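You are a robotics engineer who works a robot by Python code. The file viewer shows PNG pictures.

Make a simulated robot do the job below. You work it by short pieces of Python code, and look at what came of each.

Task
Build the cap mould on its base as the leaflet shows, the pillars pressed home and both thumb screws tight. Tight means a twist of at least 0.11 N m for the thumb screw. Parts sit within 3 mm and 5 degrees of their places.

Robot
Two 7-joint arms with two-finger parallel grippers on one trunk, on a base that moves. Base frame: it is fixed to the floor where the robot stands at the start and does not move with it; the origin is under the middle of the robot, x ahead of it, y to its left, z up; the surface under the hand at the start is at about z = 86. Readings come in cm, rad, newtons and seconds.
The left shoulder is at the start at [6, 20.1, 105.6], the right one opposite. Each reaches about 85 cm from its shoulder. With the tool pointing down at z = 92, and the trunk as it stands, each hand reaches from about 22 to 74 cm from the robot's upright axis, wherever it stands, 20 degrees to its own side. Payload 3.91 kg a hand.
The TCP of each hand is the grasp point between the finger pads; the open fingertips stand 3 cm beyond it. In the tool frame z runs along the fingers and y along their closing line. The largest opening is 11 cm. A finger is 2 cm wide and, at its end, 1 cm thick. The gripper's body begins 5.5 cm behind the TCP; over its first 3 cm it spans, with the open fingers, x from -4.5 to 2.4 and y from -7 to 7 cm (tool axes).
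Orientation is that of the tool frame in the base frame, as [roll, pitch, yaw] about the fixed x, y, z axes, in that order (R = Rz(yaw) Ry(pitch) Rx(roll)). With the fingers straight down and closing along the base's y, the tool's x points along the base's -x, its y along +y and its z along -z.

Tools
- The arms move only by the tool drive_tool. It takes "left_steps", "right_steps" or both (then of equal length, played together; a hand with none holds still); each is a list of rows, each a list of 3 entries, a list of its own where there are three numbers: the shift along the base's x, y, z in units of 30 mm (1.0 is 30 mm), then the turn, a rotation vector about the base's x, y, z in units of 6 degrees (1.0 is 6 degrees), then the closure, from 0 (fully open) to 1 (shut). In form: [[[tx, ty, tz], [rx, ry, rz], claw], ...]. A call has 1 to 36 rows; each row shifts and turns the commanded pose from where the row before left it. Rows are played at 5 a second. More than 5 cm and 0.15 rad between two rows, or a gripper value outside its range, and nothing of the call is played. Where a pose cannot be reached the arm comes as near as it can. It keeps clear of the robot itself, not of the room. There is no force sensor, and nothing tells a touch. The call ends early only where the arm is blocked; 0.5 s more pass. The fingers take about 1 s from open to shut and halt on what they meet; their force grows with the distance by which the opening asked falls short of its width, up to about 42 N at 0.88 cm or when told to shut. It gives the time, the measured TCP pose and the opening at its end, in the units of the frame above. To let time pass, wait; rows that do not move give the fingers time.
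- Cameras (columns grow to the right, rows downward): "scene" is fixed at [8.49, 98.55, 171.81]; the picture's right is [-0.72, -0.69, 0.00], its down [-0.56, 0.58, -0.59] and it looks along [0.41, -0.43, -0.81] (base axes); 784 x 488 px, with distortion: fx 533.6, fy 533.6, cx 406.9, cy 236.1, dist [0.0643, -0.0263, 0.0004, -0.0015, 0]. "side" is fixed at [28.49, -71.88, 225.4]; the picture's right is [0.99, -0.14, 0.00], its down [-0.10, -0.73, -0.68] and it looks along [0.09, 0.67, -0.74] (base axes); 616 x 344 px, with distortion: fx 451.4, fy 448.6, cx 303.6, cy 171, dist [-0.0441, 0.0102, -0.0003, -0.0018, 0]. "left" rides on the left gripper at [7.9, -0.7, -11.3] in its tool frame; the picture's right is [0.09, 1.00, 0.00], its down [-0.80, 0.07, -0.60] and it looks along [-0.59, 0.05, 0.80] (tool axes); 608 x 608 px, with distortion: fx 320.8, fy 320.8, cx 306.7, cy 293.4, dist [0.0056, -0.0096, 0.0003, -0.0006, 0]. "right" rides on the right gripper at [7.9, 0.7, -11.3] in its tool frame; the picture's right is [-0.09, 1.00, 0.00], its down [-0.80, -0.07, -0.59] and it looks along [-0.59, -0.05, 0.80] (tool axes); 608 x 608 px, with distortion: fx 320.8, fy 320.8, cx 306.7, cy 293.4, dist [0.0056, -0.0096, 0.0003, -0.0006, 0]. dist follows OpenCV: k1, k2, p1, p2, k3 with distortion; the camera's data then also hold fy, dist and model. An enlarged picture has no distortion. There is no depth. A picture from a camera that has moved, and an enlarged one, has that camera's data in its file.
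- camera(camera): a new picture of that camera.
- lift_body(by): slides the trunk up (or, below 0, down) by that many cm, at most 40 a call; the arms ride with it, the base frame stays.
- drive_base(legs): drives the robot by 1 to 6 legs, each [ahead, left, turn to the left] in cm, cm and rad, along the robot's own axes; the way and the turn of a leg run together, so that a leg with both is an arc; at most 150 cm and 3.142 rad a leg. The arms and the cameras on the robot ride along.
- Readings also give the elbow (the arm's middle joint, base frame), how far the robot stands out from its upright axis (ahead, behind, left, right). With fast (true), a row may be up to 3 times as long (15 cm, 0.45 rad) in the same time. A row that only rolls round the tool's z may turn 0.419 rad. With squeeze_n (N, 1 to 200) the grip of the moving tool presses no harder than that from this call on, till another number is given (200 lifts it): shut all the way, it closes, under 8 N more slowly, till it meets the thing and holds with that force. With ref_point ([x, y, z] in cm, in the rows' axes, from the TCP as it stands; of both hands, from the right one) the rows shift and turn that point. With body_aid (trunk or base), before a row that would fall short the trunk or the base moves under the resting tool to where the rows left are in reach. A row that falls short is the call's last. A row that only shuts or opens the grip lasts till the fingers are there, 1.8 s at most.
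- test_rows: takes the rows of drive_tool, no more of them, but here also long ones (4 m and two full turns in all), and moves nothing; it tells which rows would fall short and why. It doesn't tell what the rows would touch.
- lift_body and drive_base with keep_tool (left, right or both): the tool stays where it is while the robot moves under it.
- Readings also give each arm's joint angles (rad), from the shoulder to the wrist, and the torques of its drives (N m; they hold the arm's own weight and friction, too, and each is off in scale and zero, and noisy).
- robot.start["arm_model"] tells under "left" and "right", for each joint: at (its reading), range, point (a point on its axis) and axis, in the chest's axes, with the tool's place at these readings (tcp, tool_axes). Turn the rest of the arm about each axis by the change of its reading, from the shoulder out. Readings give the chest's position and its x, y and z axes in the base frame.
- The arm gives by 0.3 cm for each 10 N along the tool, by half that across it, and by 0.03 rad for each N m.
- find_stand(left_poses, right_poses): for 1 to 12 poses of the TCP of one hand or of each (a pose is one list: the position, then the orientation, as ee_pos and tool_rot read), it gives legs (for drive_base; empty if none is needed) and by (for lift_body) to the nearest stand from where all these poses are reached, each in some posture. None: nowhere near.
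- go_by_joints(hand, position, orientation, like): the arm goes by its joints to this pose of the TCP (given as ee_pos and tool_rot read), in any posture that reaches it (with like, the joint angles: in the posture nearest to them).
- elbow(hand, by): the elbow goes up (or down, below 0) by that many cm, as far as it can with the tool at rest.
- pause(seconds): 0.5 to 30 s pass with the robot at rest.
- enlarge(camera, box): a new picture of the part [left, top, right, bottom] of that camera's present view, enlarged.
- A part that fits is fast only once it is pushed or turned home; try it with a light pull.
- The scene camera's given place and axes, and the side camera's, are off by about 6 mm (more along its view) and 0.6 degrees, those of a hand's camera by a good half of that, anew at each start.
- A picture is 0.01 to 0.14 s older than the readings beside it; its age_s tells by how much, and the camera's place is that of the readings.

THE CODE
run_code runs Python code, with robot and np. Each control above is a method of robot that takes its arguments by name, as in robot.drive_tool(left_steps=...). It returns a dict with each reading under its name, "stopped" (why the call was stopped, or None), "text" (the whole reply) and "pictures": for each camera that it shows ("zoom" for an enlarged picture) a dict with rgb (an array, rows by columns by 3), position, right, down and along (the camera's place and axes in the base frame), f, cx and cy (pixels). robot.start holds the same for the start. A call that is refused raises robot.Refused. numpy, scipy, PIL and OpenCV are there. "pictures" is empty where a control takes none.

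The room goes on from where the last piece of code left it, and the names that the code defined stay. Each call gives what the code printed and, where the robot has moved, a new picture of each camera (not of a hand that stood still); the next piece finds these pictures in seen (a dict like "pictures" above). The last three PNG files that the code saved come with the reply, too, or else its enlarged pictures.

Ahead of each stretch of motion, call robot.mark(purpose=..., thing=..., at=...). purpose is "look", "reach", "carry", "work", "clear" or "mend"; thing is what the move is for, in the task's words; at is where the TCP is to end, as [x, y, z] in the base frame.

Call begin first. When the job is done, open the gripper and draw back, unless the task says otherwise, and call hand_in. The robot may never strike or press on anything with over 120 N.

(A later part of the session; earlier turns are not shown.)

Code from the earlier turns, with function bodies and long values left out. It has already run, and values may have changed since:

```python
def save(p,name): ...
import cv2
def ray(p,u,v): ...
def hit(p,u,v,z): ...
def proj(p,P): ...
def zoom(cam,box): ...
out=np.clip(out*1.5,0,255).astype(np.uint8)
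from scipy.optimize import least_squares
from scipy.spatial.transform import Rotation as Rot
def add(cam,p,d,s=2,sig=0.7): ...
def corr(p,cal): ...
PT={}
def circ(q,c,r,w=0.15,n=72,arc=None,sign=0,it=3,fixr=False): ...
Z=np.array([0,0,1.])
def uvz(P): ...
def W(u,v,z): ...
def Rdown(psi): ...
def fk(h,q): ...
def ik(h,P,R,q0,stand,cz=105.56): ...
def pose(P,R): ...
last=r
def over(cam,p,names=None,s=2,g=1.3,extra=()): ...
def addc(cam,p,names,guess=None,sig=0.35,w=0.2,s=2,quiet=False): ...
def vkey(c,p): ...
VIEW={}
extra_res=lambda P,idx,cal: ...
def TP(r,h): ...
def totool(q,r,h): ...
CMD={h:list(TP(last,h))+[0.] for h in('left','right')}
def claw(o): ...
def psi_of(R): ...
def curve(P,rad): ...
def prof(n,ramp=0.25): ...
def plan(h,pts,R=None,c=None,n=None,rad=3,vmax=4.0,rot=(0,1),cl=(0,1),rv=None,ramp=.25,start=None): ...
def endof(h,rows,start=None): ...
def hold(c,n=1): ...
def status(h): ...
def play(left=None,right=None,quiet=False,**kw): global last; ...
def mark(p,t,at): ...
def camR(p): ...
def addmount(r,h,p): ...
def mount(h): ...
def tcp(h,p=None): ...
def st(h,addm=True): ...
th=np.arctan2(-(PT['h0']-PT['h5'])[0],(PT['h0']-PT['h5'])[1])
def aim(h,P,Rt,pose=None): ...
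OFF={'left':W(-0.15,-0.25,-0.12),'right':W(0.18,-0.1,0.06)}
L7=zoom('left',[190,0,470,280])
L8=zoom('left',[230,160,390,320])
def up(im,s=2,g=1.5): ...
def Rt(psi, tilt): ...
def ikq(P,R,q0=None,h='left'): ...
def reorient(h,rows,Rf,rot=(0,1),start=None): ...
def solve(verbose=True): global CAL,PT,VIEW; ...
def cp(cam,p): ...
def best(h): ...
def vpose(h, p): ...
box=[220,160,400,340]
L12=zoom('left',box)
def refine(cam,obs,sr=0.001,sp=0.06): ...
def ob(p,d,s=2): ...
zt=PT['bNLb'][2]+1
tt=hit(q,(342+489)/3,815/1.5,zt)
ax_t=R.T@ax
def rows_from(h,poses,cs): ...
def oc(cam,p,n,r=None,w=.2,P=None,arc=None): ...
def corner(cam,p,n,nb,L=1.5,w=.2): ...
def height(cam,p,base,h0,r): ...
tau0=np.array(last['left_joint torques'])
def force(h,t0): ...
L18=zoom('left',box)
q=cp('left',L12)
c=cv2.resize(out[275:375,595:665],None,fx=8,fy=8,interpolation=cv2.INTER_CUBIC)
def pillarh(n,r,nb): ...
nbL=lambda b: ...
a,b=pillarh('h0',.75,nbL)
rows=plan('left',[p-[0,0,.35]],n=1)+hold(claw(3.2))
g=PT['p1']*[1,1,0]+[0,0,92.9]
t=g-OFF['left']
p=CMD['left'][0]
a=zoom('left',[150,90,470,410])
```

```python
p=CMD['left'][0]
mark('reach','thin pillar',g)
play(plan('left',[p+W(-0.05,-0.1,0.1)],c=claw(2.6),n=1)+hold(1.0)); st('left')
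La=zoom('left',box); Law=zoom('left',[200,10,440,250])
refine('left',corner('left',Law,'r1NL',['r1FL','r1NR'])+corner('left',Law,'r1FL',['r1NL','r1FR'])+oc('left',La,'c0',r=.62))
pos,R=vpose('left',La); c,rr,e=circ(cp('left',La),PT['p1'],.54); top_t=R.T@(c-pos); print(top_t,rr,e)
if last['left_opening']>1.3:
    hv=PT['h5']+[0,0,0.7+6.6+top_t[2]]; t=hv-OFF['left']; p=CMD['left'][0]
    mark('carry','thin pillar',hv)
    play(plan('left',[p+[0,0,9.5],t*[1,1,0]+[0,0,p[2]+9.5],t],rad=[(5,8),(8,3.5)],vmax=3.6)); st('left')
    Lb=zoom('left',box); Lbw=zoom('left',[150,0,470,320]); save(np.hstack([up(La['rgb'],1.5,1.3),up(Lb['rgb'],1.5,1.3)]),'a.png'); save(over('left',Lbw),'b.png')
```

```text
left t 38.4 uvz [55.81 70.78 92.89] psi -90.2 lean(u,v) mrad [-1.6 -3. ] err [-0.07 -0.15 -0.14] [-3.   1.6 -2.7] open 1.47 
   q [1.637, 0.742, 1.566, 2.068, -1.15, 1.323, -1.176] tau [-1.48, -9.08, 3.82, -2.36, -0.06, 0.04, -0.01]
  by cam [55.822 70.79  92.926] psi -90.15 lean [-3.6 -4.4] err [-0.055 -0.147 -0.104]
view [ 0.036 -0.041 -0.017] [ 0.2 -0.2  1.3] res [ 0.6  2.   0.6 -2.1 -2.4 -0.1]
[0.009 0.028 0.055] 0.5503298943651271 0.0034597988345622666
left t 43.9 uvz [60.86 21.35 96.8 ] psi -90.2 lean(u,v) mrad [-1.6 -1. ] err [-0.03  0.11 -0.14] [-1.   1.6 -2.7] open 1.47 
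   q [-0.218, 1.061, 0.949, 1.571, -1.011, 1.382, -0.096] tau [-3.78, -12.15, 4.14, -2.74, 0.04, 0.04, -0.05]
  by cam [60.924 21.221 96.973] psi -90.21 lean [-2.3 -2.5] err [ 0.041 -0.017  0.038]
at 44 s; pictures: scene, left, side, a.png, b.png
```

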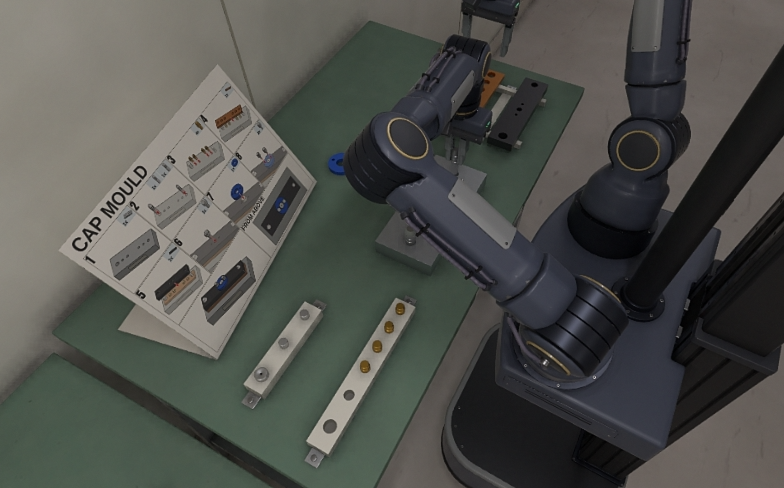

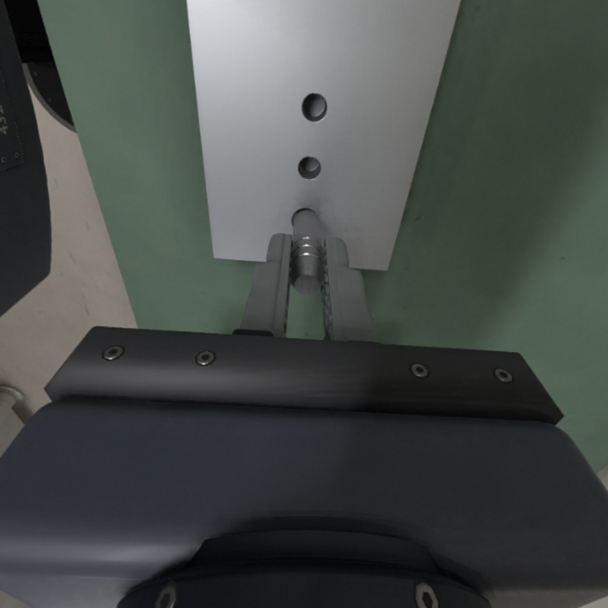

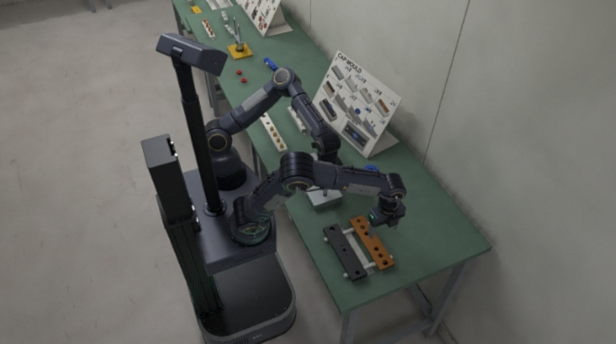

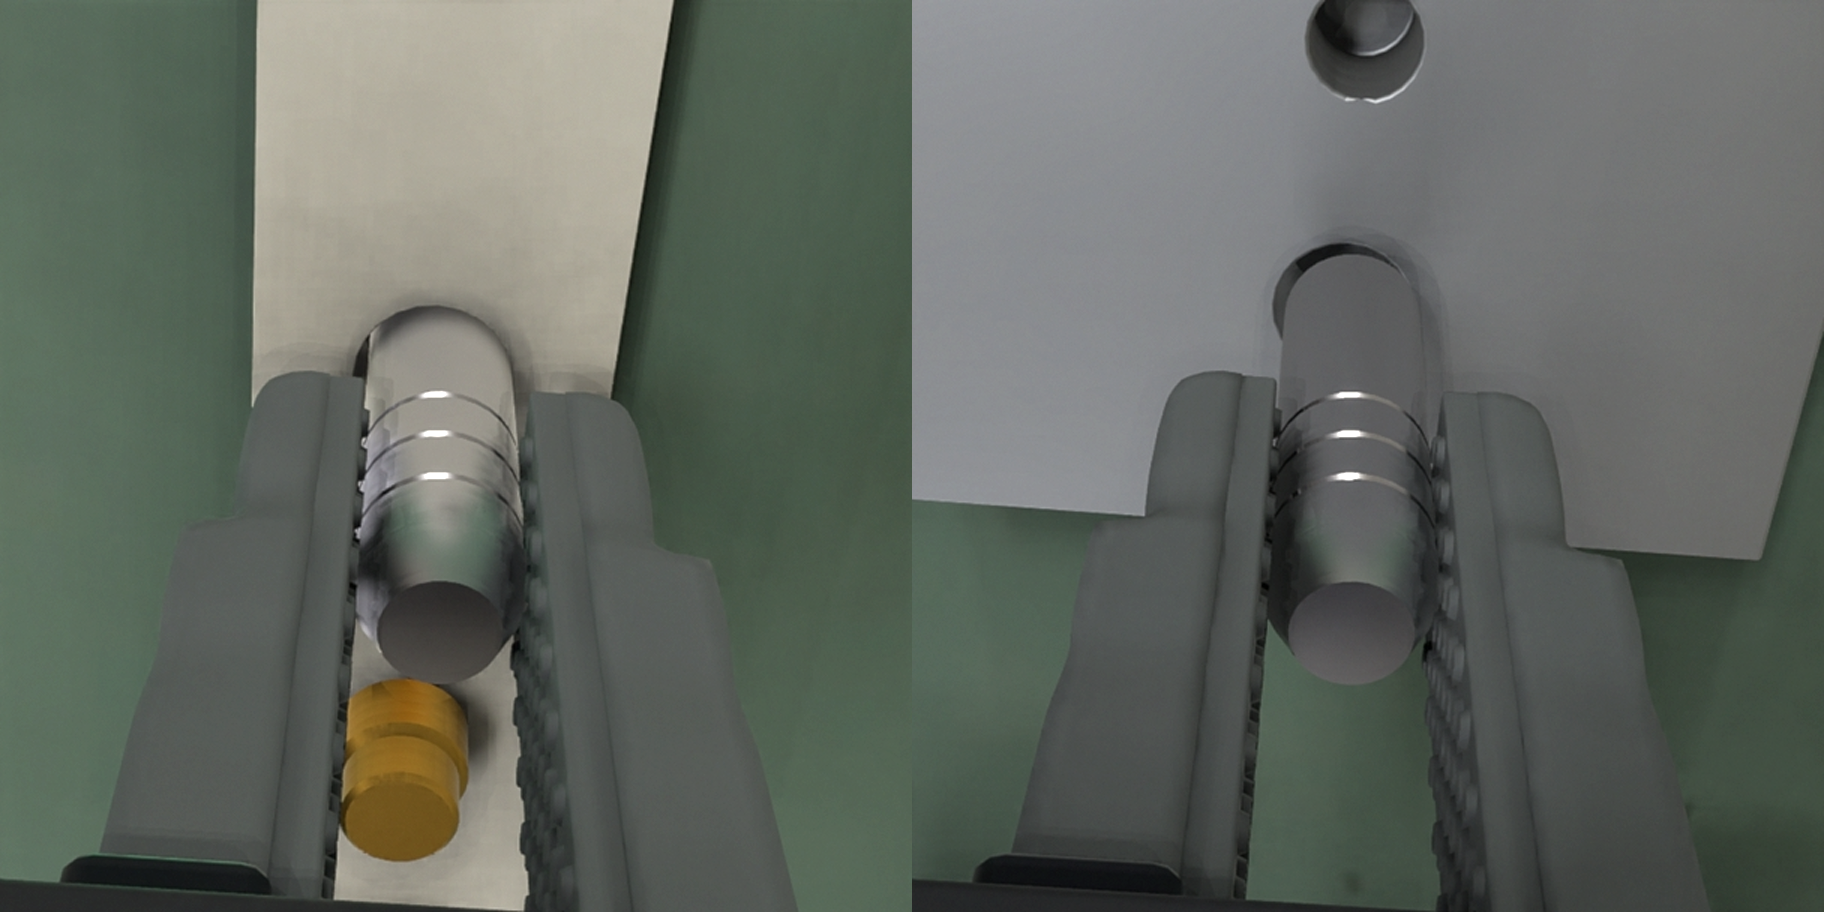

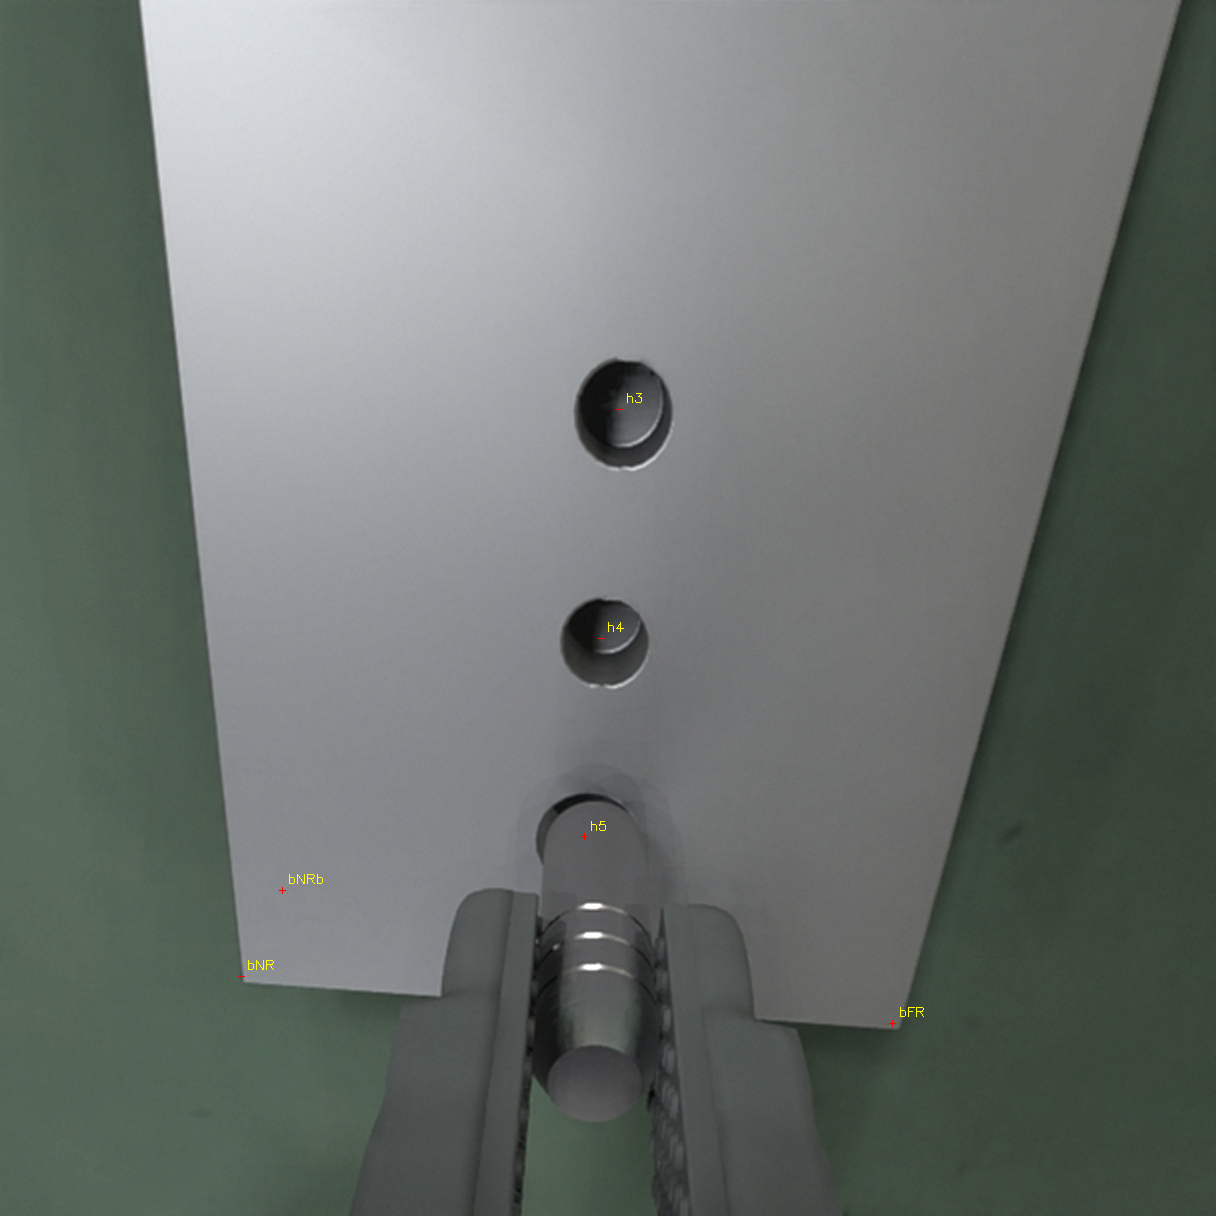

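```python
nbR=lambda b:corner('left',b,'bNR',['bFR','bNL'])+corner('left',b,'bFR',['bNR','bFL'])
refine('left',nbR(Lbw)+oc('left',Lbw,'h3',r=.64)+oc('left',Lbw,'h4',r=.64))
pos,R=vpose('left',Lb); q=cp('left',Lb); top=pos+R@top_t; c,rr,e=circ(q,top,.55); print('top',uvz(c-PT['h5']),rr,'tcp',uvz(pos))
def arcfit(q,pts,z,r,s=2):
    P=np.array([hit(q,(u+.5)/s-.5,(v+.5)/s-.5,z) for u,v in pts]); x=least_squares(lambda x:np.linalg.norm(P[:,:2]-x,axis=1)-r,P[:,:2].mean(0)+ (q['along'][:2])*r); return np.r_[x.x,z],x.fun.round(3)
a0=np.degrees(th)+90
f_,rr,e=circ(q,c-[0,0,6.5],.8,w=.1,arc=(a0-65,a0+65),fixr=True); print('foot',uvz(f_-PT['h5']),e)
def drawc(im,q,c,r,s=2,col=(255,0,0)):
    a=np.linspace(0,2*np.pi,60); uv=(proj(q,c+r*np.stack([np.cos(a),np.sin(a),0*a],-1))+.5)*s-.5
    for u,v in uv: cv2.circle(im,(int(round(u)),int(round(v))),1,col,-1)
    return im
im=up(Lb['rgb'],2,1.6); drawc(im,q,f_,.8); drawc(im,q,PT['h5'],.83,col=(0,255,0)); drawc(im,q,c,.55); save(im[200:1000,300:900],'a.png')
```

```text
view [-0.045 -0.094  0.057] [ 0.5 -0.9  0.2] res [-0.4  0.2 -1.8 -1.1  0.7 -0.1  0.6  0.4]
top [0.129 0.195 7.262] 0.551225985131607 tcp [60.863 21.264 96.867]
foot [0.104 0.218 0.762] 0.003883418781498449
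at 44 s; pictures: a.png
```

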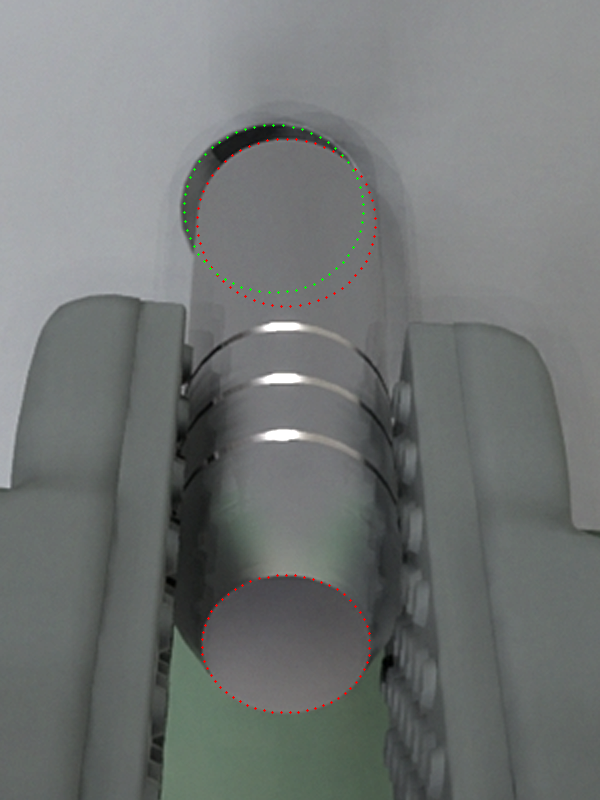

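```python
mark('carry','thin pillar',PT['h5']+[0,0,4.05])
p=CMD['left'][0]; play(plan('left',[p+W(-0.11,-0.21,-0.4)],n=2))
Lb=zoom('left',box); Lbw=zoom('left',[150,0,470,320])
refine('left',nbR(Lbw)+oc('left',Lbw,'h3',r=.64)+oc('left',Lbw,'h4',r=.64))
pos,R=vpose('left',Lb); q=cp('left',Lb); c,rr,e=circ(q,pos+R@top_t,.55); d=uvz(c-PT['h5']); print('top',d)
d[:2]+=[-0.02,0.02]
if np.hypot(*d[:2])<0.15:
    p=CMD['left'][0]; rows=plan('left',[p-W(d[0],d[1],0.1)],n=1); rows+=plan('left',[p-W(d[0],d[1],d[2]-4.05)],n=8,start=endof('left',rows)); tau0=np.array(last['left_joint torques'])
    play(rows); st('left',False); force('left',tau0)
    a=zoom('left',box); b=zoom('left',[130,20,490,380]); refine('left',nbR(b)+oc('left',b,'h3',r=.64)+oc('left',b,'h4',r=.64)); height('left',a,PT['h5'],4.1,.55); save(over('left',b),'a.png')
```

```text
left t 44.6 uvz [60.68 21.01 96.57] psi -90.2 lean(u,v) mrad [-1.6 -1. ] err [-0.09 -0.02  0.03] [-1.   1.6 -2.7] open 1.47 
   q [-0.225, 1.07, 0.942, 1.571, -1.014, 1.375, -0.087] tau [-4.14, -11.78, 3.98, -2.85, -0.05, -0.05, 0.03]
view [ 0.072 -0.055 -0.009] [ 0.4 -0.5  0.8] res [-0.9  0.2 -1.9 -0.4  1.6 -0.3  0.7  0.3]
top [-0.041 -0.082  6.897]
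left t 46.8 uvz [60.83 20.99 93.75] psi -90.3 lean(u,v) mrad [-3.6 -3. ] err [-0.   -0.1   0.06] [-3.   3.6 -4.7] open 1.47 
   q [-0.218, 1.105, 0.904, 1.599, -1.049, 1.314, -0.073] tau [-3.26, -12.26, 3.84, -2.3, -0.12, 0.53, 0.04]
  by cam [60.871 21.08  93.817] psi -90.23 lean [-3.3 -3. ] err [ 0.038 -0.01   0.129]
  force on thing (ahead,left,up) [-1.   3.8  0.8] moment [-0.2  -0.2  -0.01]
view [-0.079 -0.045  0.111] [ 0.3 -1.   0.3] res [-0.4 -0.  -1.7 -0.9  0.7 -0.   0.4  0.6]
height 4.13 side [0.044 0.003] r 0.55 e 0.002
at 47 s; pictures: scene, left, side, a.png
```

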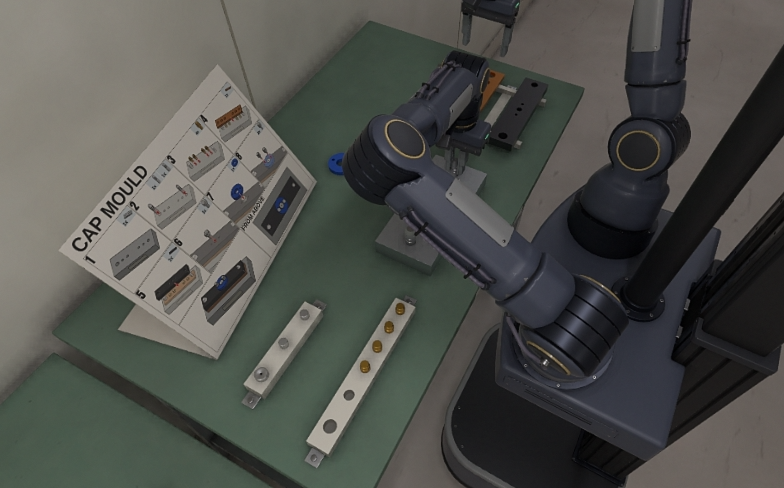

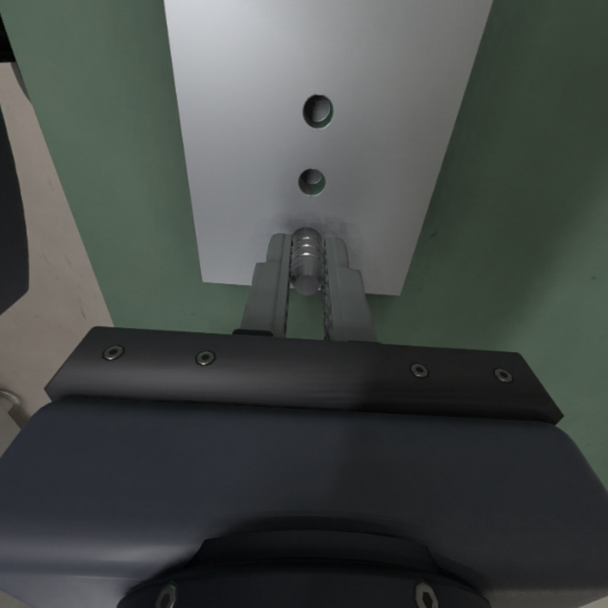

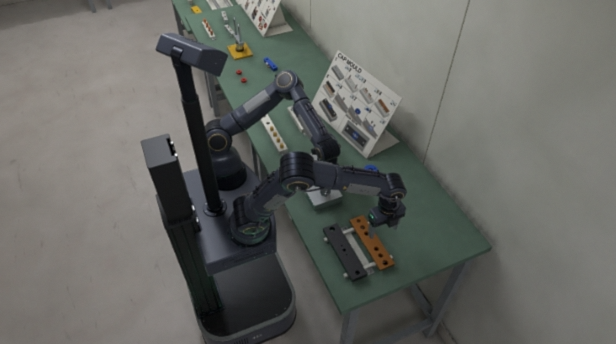

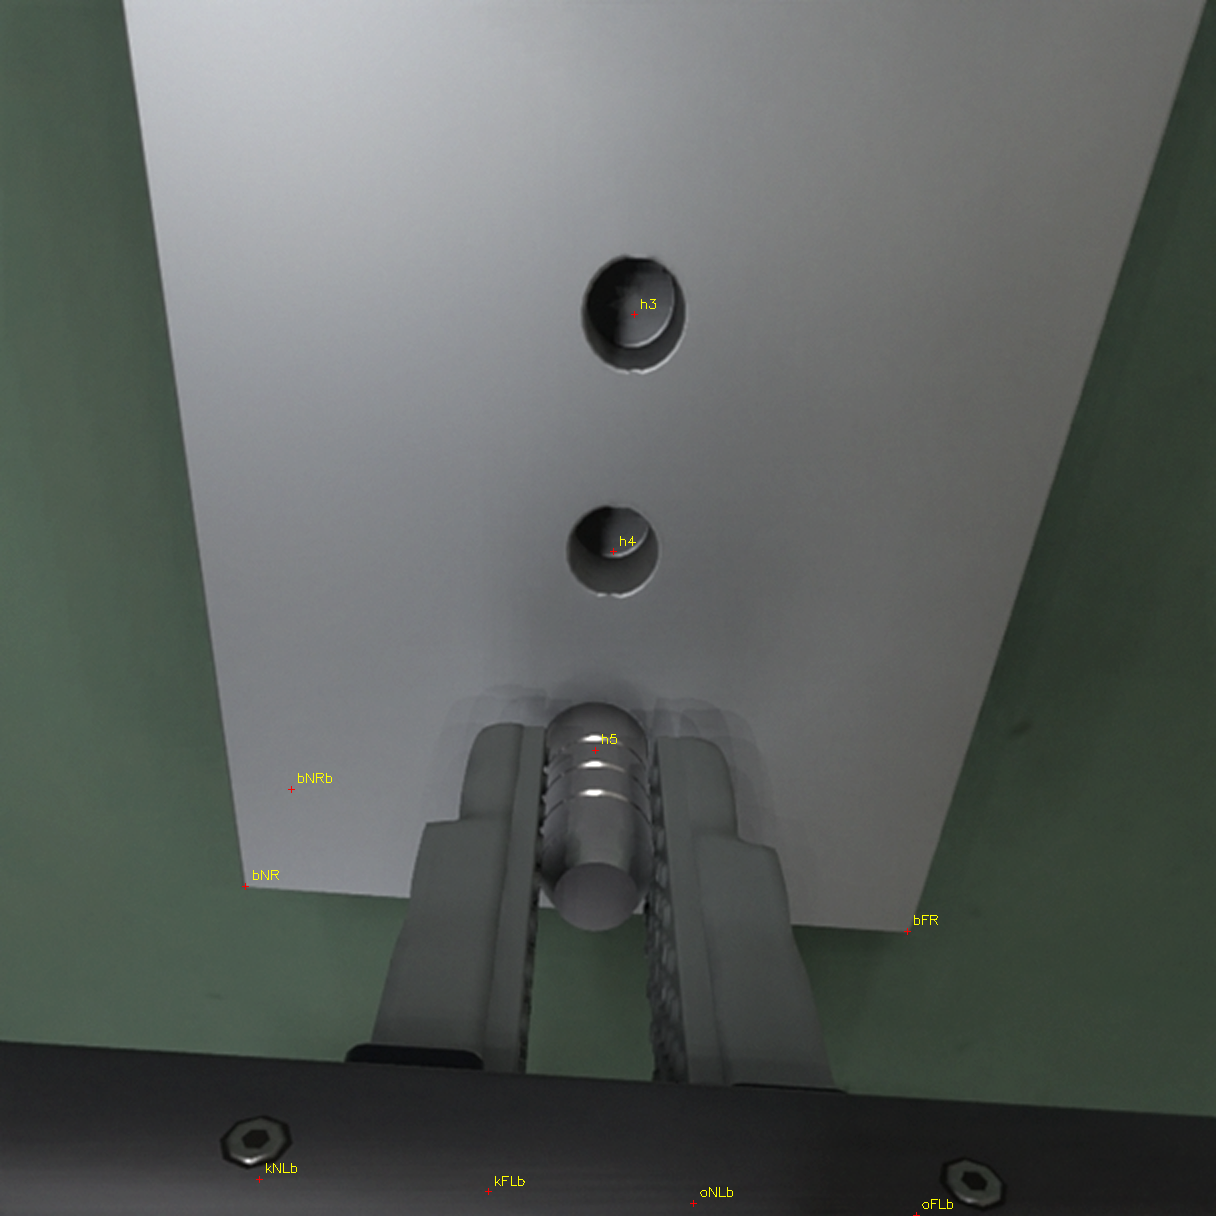

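```python
mark('work','thin pillar',PT['h5']+[0,0,4.05])
p=CMD['left'][0]; play(plan('left',[p+W(-0.03,0,-1.5)],n=5)); force('left',tau0)
nb5=lambda b:nbR(b)+oc('left',b,'h3',r=.64)+oc('left',b,'h4',r=.64)
a=zoom('left',box); b=zoom('left',[130,20,490,380]); refine('left',nb5(b)); height('left',a,PT['h5'],4.0,.55); print(uvz(vpose('left',a)[0]))
p=CMD['left'][0]; play(plan('left',[p+[0,0,1.38+0.4]],n=4)); force('left',tau0)
a2=zoom('left',box); b=zoom('left',[130,20,490,380]); refine('left',nb5(b)); height('left',a2,PT['h5'],4.0,.55); print(uvz(vpose('left',a2)[0]))
save(np.hstack([up(a['rgb'],1.2,1.5),up(a2['rgb'],1.2,1.5)]),'a.png')
```

```text
left t 48.0 uvz [60.78 21.11 93.59] psi -90.3 lean(u,v) mrad [ 0.6 -7. ] err [-0.02  0.02  1.4 ] [-7.  -0.6 -4.7] open 1.47 
   q [-0.211, 1.115, 0.913, 1.599, -1.066, 1.318, -0.066] tau [-1.19, -3.81, -1.67, 1.26, -0.12, -0.06, 0.05]
  force on thing (ahead,left,up) [ -2.    2.9 -22.9] moment [-0.63 -0.45 -0.  ]
view [ 0.047 -0.015 -0.014] [ 0.1 -0.4  0.2] res [-0.3  0.8 -1.4 -0.6  0.8 -0.6  0.4  0.4]
height 4.026 side [0.004 0.   ] r 0.55 e 0.002
[60.742 21.021 93.557]
left t 49.1 uvz [60.79 21.09 93.59] psi -90.3 lean(u,v) mrad [-1.6 -5. ] err [-0.02  0.   -0.38] [-5.   1.6 -4.7] open 1.47 
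   q [-0.215, 1.108, 0.909, 1.604, -1.059, 1.316, -0.066] tau [-5.32, -14.41, 5.8, -4.08, 0.23, 0.41, -0.03]
  force on thing (ahead,left,up) [ 0.3 -0.9  8.7] moment [ 0.61  0.38 -0.04]
view [-0.027  0.03   0.048] [-0.1 -0.6 -0. ] res [-0.   0.8 -1.6 -0.7  0.4 -0.5  0.4  0.5]
height 4.039 side [0.015 0.001] r 0.549 e 0.002
[60.754 21.014 93.558]
at 49 s; pictures: scene, side, a.png
```

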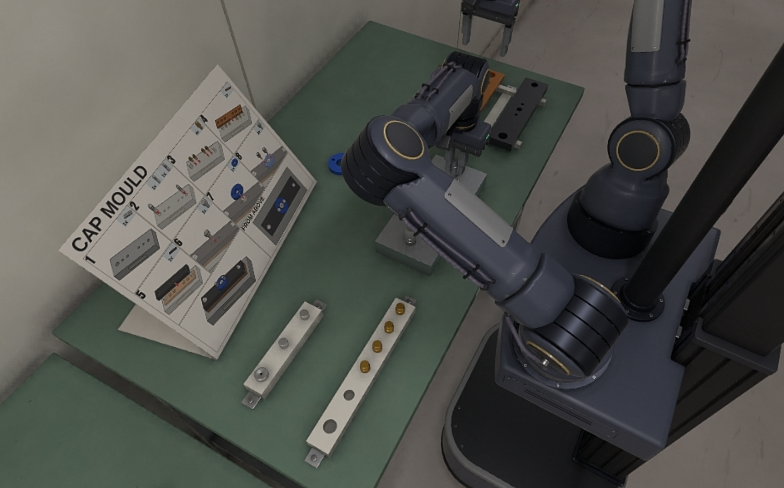

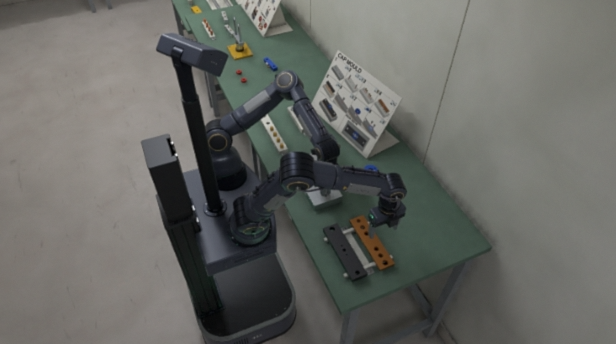

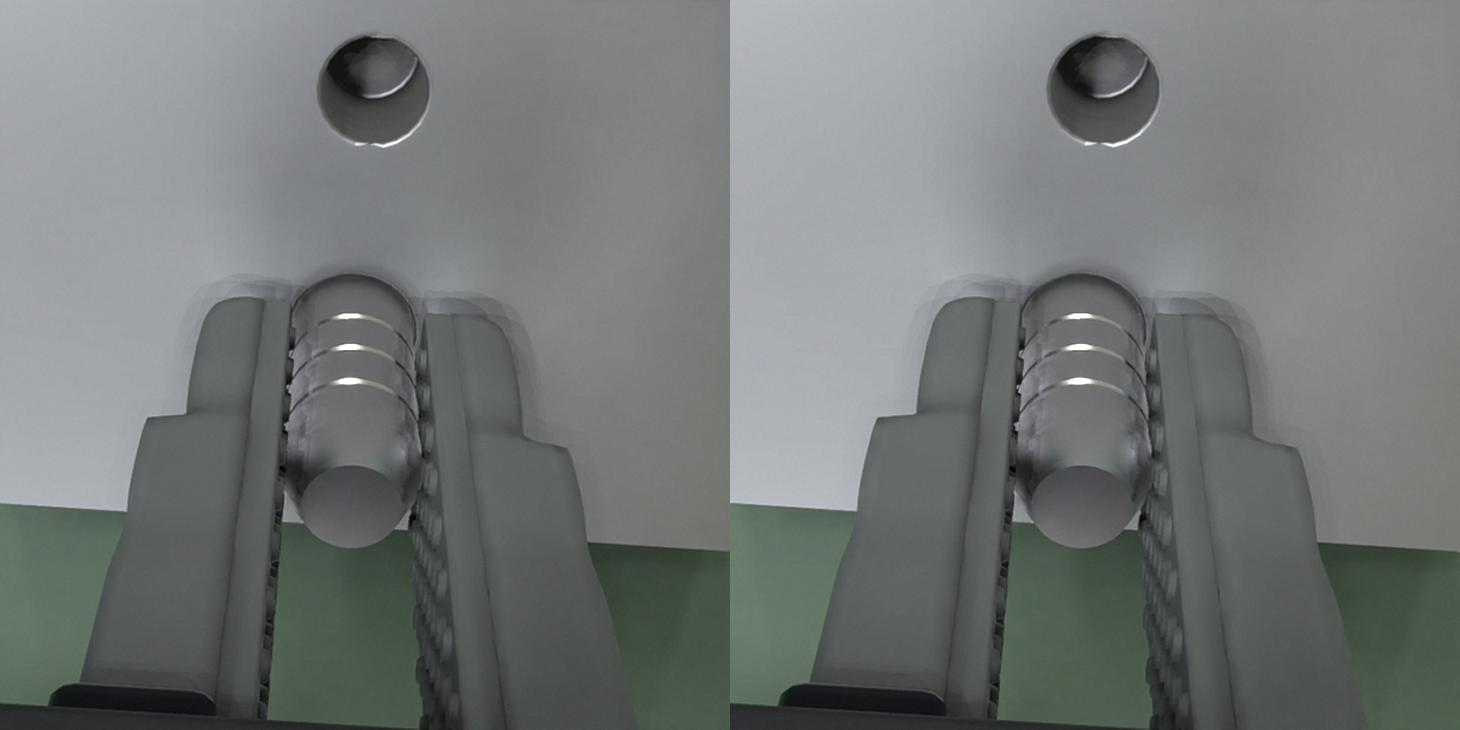

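```python
mark('clear','thin pillar',PT['h5']+[0,0,4.05])
p=CMD['left'][0]; play(plan('left',[p-[0,0,.4]],n=1)+hold(claw(3.0)),quiet=True)
def bestview(h,pic):
    """correct a picture's pose by the mean of both pose readings"""
    pos,R=best(h); t,Rm=mount(h); Rc=camR(pic)
    VIEW[vkey(h,pic)]=np.r_[Rc.T@(pos+R@t-pic['position']),Rot.from_matrix(Rc.T@R@Rm).as_rotvec()]
OFFr=W(-0.07,-0.1,-0.1)
def reach_core(n,zup=99.0):
    global g
    g=PT[n]*[1,1,0]+[0,0,91.25]; t=g-OFFr; p=CMD['left'][0]
    mark('reach','brass core',g)
    play(plan('left',[p*[1,1,0]+[0,0,zup],t*[1,1,0]+[0,0,zup],t],Rdown(-90),claw(3.0),rad=[(3,3.5),(5,5)])); st('left')
    a=zoom('left',box); bestview('left',a); pos,R=vpose('left',a); c,rr,e=circ(cp('left',a),PT[n],.62,w=.25); print('top in tool',R.T@(c-pos),rr,e,'core-tcp',uvz(c-pos)); return a,c,pos
a,c,pos=reach_core('c3'); save(drawc(over('left',a),cp('left',a),c,.62),'a.png')
```

```text
left t 53.5 uvz [55.51 53.86 91.43] psi -90.3 lean(u,v) mrad [-3.6 -4. ] err [-0.31 -0.11  0.08] [-4.   3.6 -4.7] open 2.99 
   q [0.969, 0.581, 1.21, 2.283, -1.068, 1.072, -0.609] tau [-2.23, -8.13, 2.85, -2.42, 0.01, 0.09, -0.01]
  by cam [55.482 53.925 91.346] psi -90.25 lean [-1.  -3.5] err [-0.342 -0.042 -0.004]
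top in tool [-0.089  0.233  1.707] 0.6635765726546468 0.007737140903612327 core-tcp [ 0.229 -0.096 -1.707]
at 54 s; pictures: scene, left, side, a.png
```

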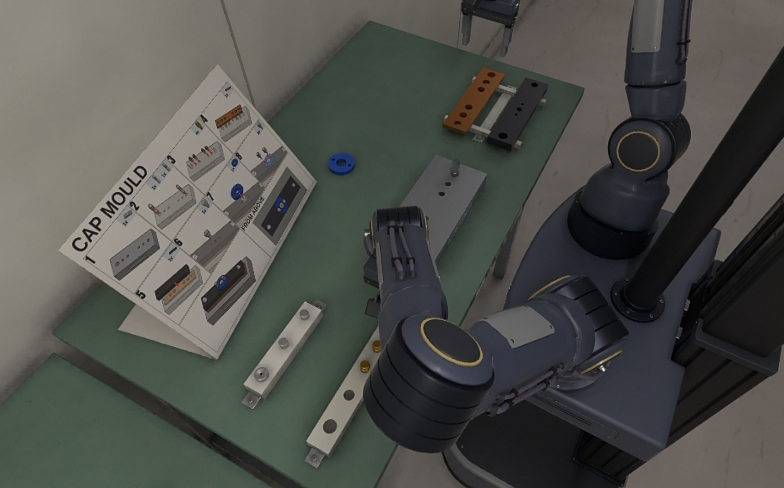

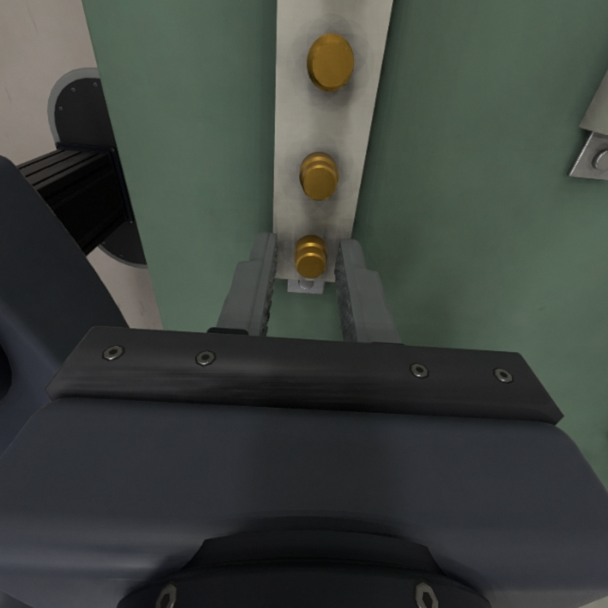

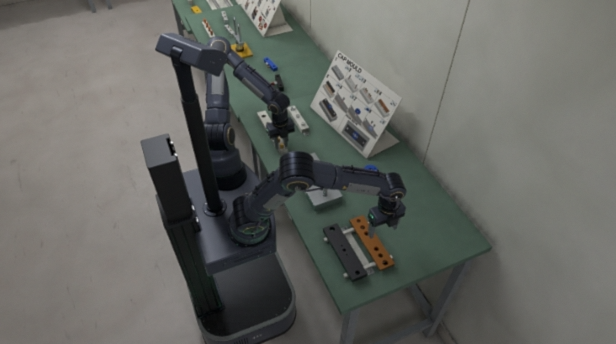

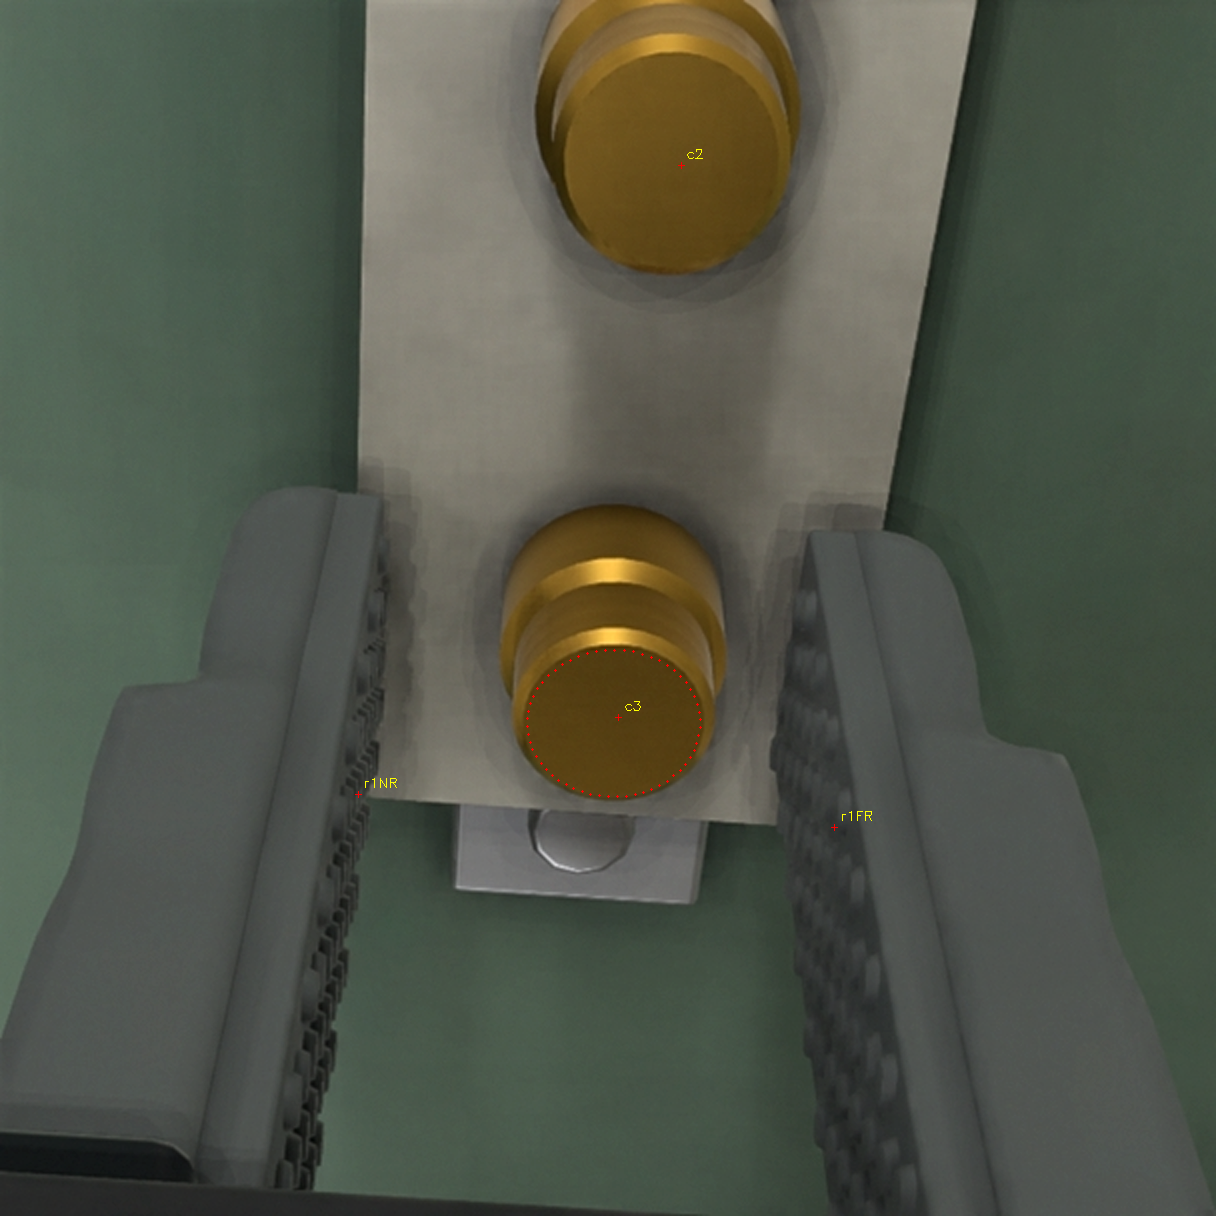

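```python
def grip_core(n,c,pos):
    global top_t,ax_t,Ga
    d=c-pos; d[2]=91.2-pos[2]; p=CMD['left'][0]
    mark('reach','brass core',pos+d)
    play(plan('left',[p+d],c=claw(2.6),n=1)+hold(1.0)); st('left')
    Ga=zoom('left',box); bestview('left',Ga); pos,R=vpose('left',Ga); c,rr,e=circ(cp('left',Ga),c*[1,1,0]+[0,0,PT[n][2]],.65,w=.15); top_t=R.T@(c-pos); ax_t=R.T@-Z; print('top in tool',top_t,rr,e)
    return last['left_opening']>1.3
def carry_core(h,off):
    hv=PT[h]+[0,0,0.6+3.2+top_t[2]]-Rdown(-90)@(top_t*[1,1,0]); t=hv-off; p=CMD['left'][0]
    mark('carry','brass core',hv)
    play(plan('left',[p*[1,1,0]+[0,0,100],t*[1,1,0]+[0,0,100],t],rad=[(5,6),(4,4)],vmax=3.6)); st('left')
def meas_core(h,nb,wb=[130,20,490,380]):
    a=zoom('left',box); b=zoom('left',wb); bestview('left',b); refine('left',nb(b))
    pos,R=vpose('left',a); q=cp('left',a); c,rr,e=circ(q,pos+R@top_t,.65,w=.1); ft=c+3.1*R@ax_t
    f_,_,e2=circ(q,ft,.6,w=.1,arc=(a0-50,a0+50),fixr=True)
    print('top',uvz(c-PT[h]),'slip',uvz(c-pos-R@top_t),round(rr,3),'foot',uvz(ft-PT[h]),'foot seen',uvz(f_-PT[h]),round(e2,3))
    im=up(a['rgb'],2,1.6); drawc(im,q,ft,.6); drawc(im,q,PT[h],.63,col=(0,255,0)); drawc(im,q,c,.65); save(im[100:1000,200:1000],'a.png'); save(over('left',b,s=1.5),'b.png')
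    return ft-PT[h]
if grip_core('c3',c,pos):
    carry_core('h4',W(-0.03,-0.02,0))
    nb4=lambda b:nbR(b)+oc('left',b,'h3',r=.64)
    d=meas_core('h4',nb4)
```

```text
left t 54.4 uvz [55.95 53.87 91.28] psi -90.3 lean(u,v) mrad [-5.6 -4. ] err [-0.1   0.    0.12] [-4.   5.6 -4.7] open 1.51 
   q [0.949, 0.595, 1.194, 2.272, -1.077, 1.077, -0.602] tau [-2.53, -7.98, 2.85, -2.8, -0.17, -0.09, -0.03]
  by cam [55.821 53.708 91.263] psi -90.35 lean [-3.5 -3.2] err [-0.232 -0.162  0.101]
top in tool [0.033 0.002 1.59 ] 0.6692130092065252 0.006754776218742542
left t 58.6 uvz [60.91 24.31 94.81] psi -90.3 lean(u,v) mrad [-3.6 -4. ] err [ 0.11  0.07 -0.13] [-4.   3.6 -4.7] open 1.5 
   q [-0.134, 1.033, 0.929, 1.679, -1.033, 1.312, -0.099] tau [-3.92, -11.29, 4.05, -2.72, 0.0, 0.02, -0.03]
  by cam [60.889 24.514 94.716] psi -90.27 lean [-3.2 -4.2] err [ 0.09   0.271 -0.226]
view [0.006 0.127 0.099] [-0.5 -0.2  0. ] res [ 0.5  0.7 -1.4 -0.3  0.5  0.1]
top [0.131 0.13  3.575] slip [-0.     0.012 -0.   ] 0.661 foot [0.135 0.127 0.475] foot seen [0.11  0.231 0.475] 0.005
at 59 s; pictures: scene, left, side, a.png, b.png
```

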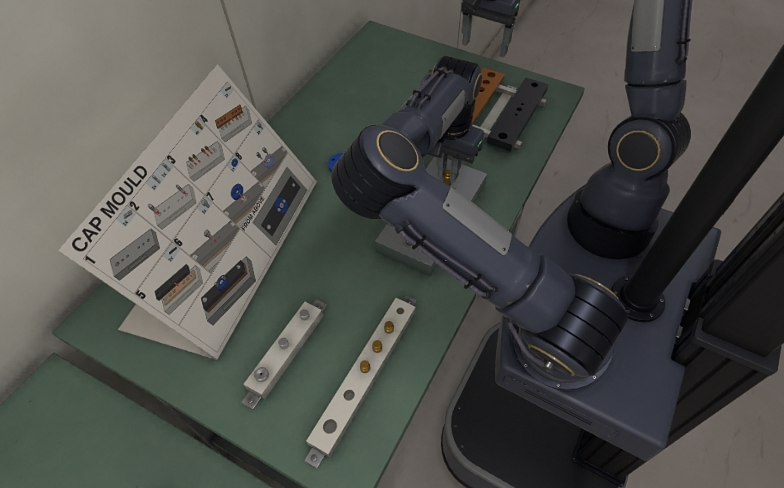

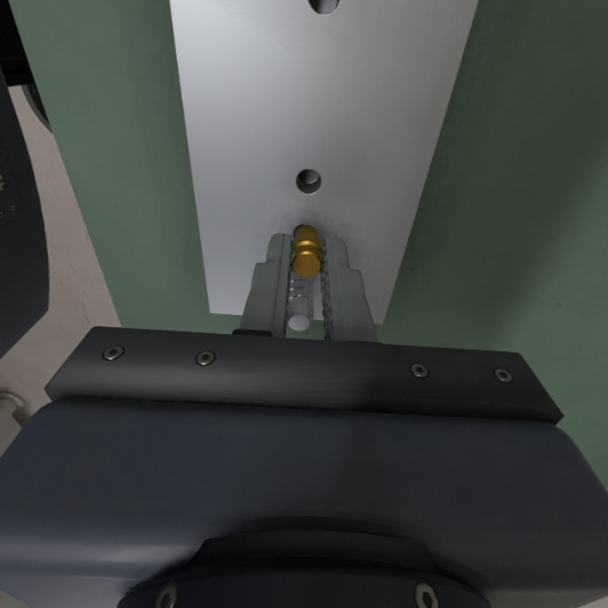

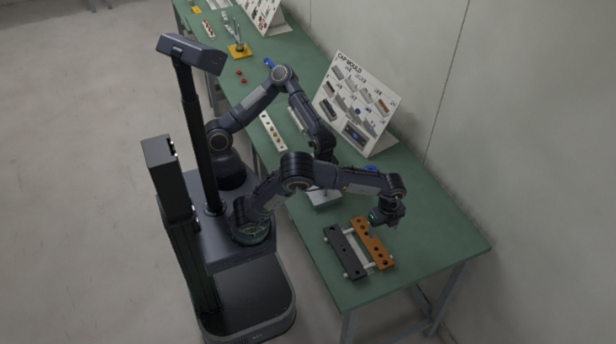

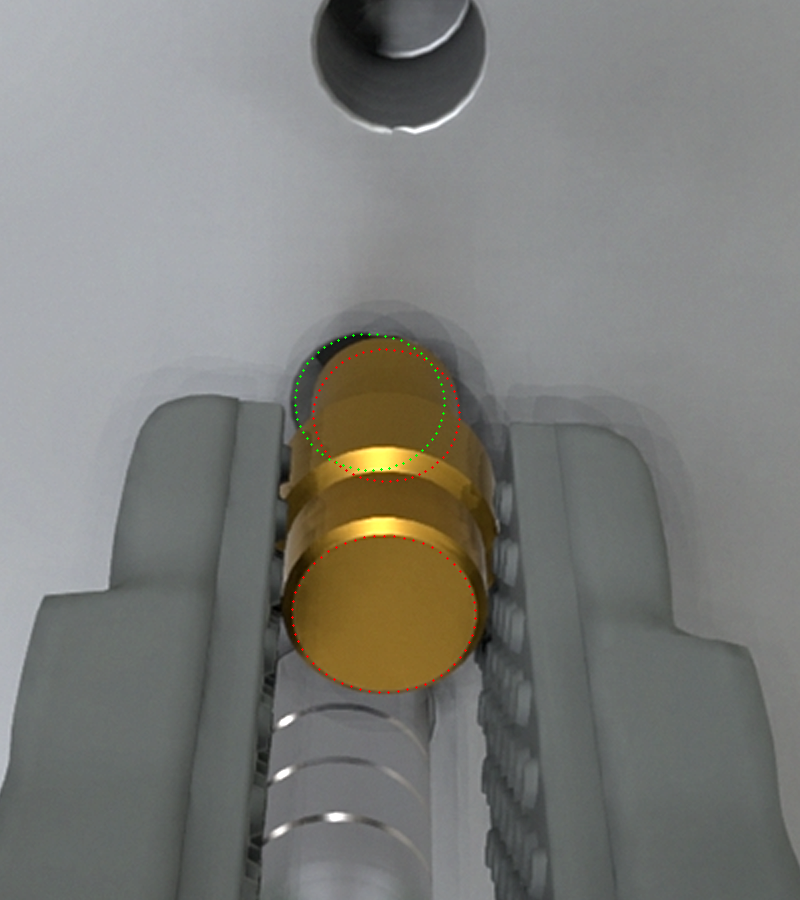

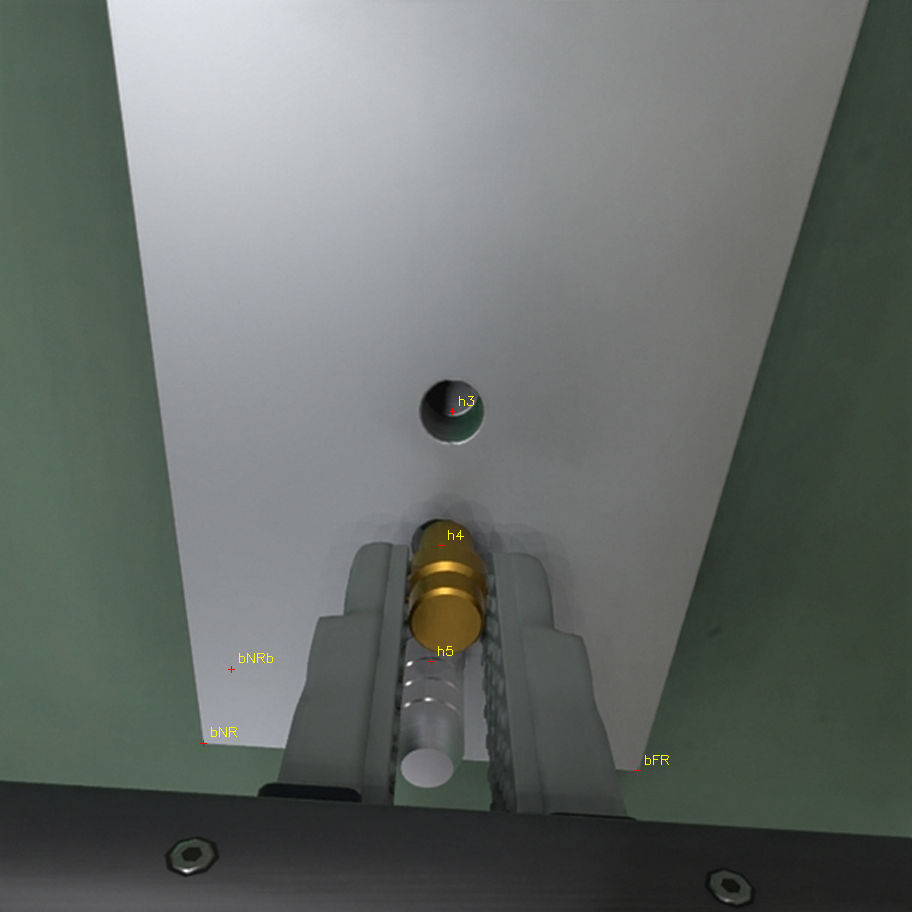

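```python
def insert_core(h,nb,d,bias=(-0.01,0.035),k=0.75):
    mark('carry','brass core',PT[h]+[0,0,3.3])
    d=uvz(d); d[:2]+=bias; gap=d[2]-0.2
    if np.hypot(*d[:2])>0.09:
        p=CMD['left'][0]; play(plan('left',[p-W(k*d[0],k*d[1],max(gap-0.12,0.05))],n=2),quiet=True)
        d=uvz(meas_core(h,nb)); d[:2]+=bias
    if np.hypot(*d[:2])>0.12: print('not aligned'); return False
    t0=np.array(last['left_joint torques']); p=CMD['left'][0]
    rows=plan('left',[p-W(k*d[0],k*d[1],0.05)],n=1); rows+=plan('left',[p-W(k*d[0],k*d[1],d[2]+3.1-1.72+0.12)],n=5,start=endof('left',rows))
    play(rows); force('left',t0)
    a=zoom('left',box); b=zoom('left',[130,20,490,380]); bestview('left',b); refine('left',nb(b)); pos,R=vpose('left',a); print('top by tool',uvz(pos+R@top_t-PT[h]))
    hh=height('left',a,PT[h],1.72,.65); save(up(a['rgb'],1.5,1.6),'c.png'); return hh<1.95
ok=insert_core('h4',nb4,d); print(ok)
```

```text
view [ 0.022 -0.028  0.041] [ 0.2 -0.4  0.4] res [-0.3  0.3 -1.4 -0.6  1.4  0.1]
top [-0.1   -0.051  3.513] slip [ 0.    0.02 -0.  ] 0.656 foot [-0.093 -0.048  0.413] foot seen [-0.116  0.049  0.413] 0.003
left t 60.7 uvz [60.77 24.14 92.86] psi -90.3 lean(u,v) mrad [-1.6 -2. ] err [-0.02  0.01 -0.01] [-2.   1.6 -4.7] open 1.5 
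   q [-0.143, 1.063, 0.897, 1.693, -1.061, 1.272, -0.079] tau [-4.37, -10.29, 3.67, -1.85, 0.22, -0.51, 0.04]
  force on thing (ahead,left,up) [-1.9  0.5 -1.9] moment [-0.58 -0.16  0.03]
view [ 0.082 -0.019  0.111] [ 0.3 -0.1 -0.3] res [-0.2  1.  -0.7 -2.7  1.   0.5]
top by tool [-0.022 -0.111  1.667]
height 1.713 side [-0.023 -0.002] r 0.725 e 0.005
True
at 61 s; pictures: scene, left, side, a.png, b.png, c.png
```

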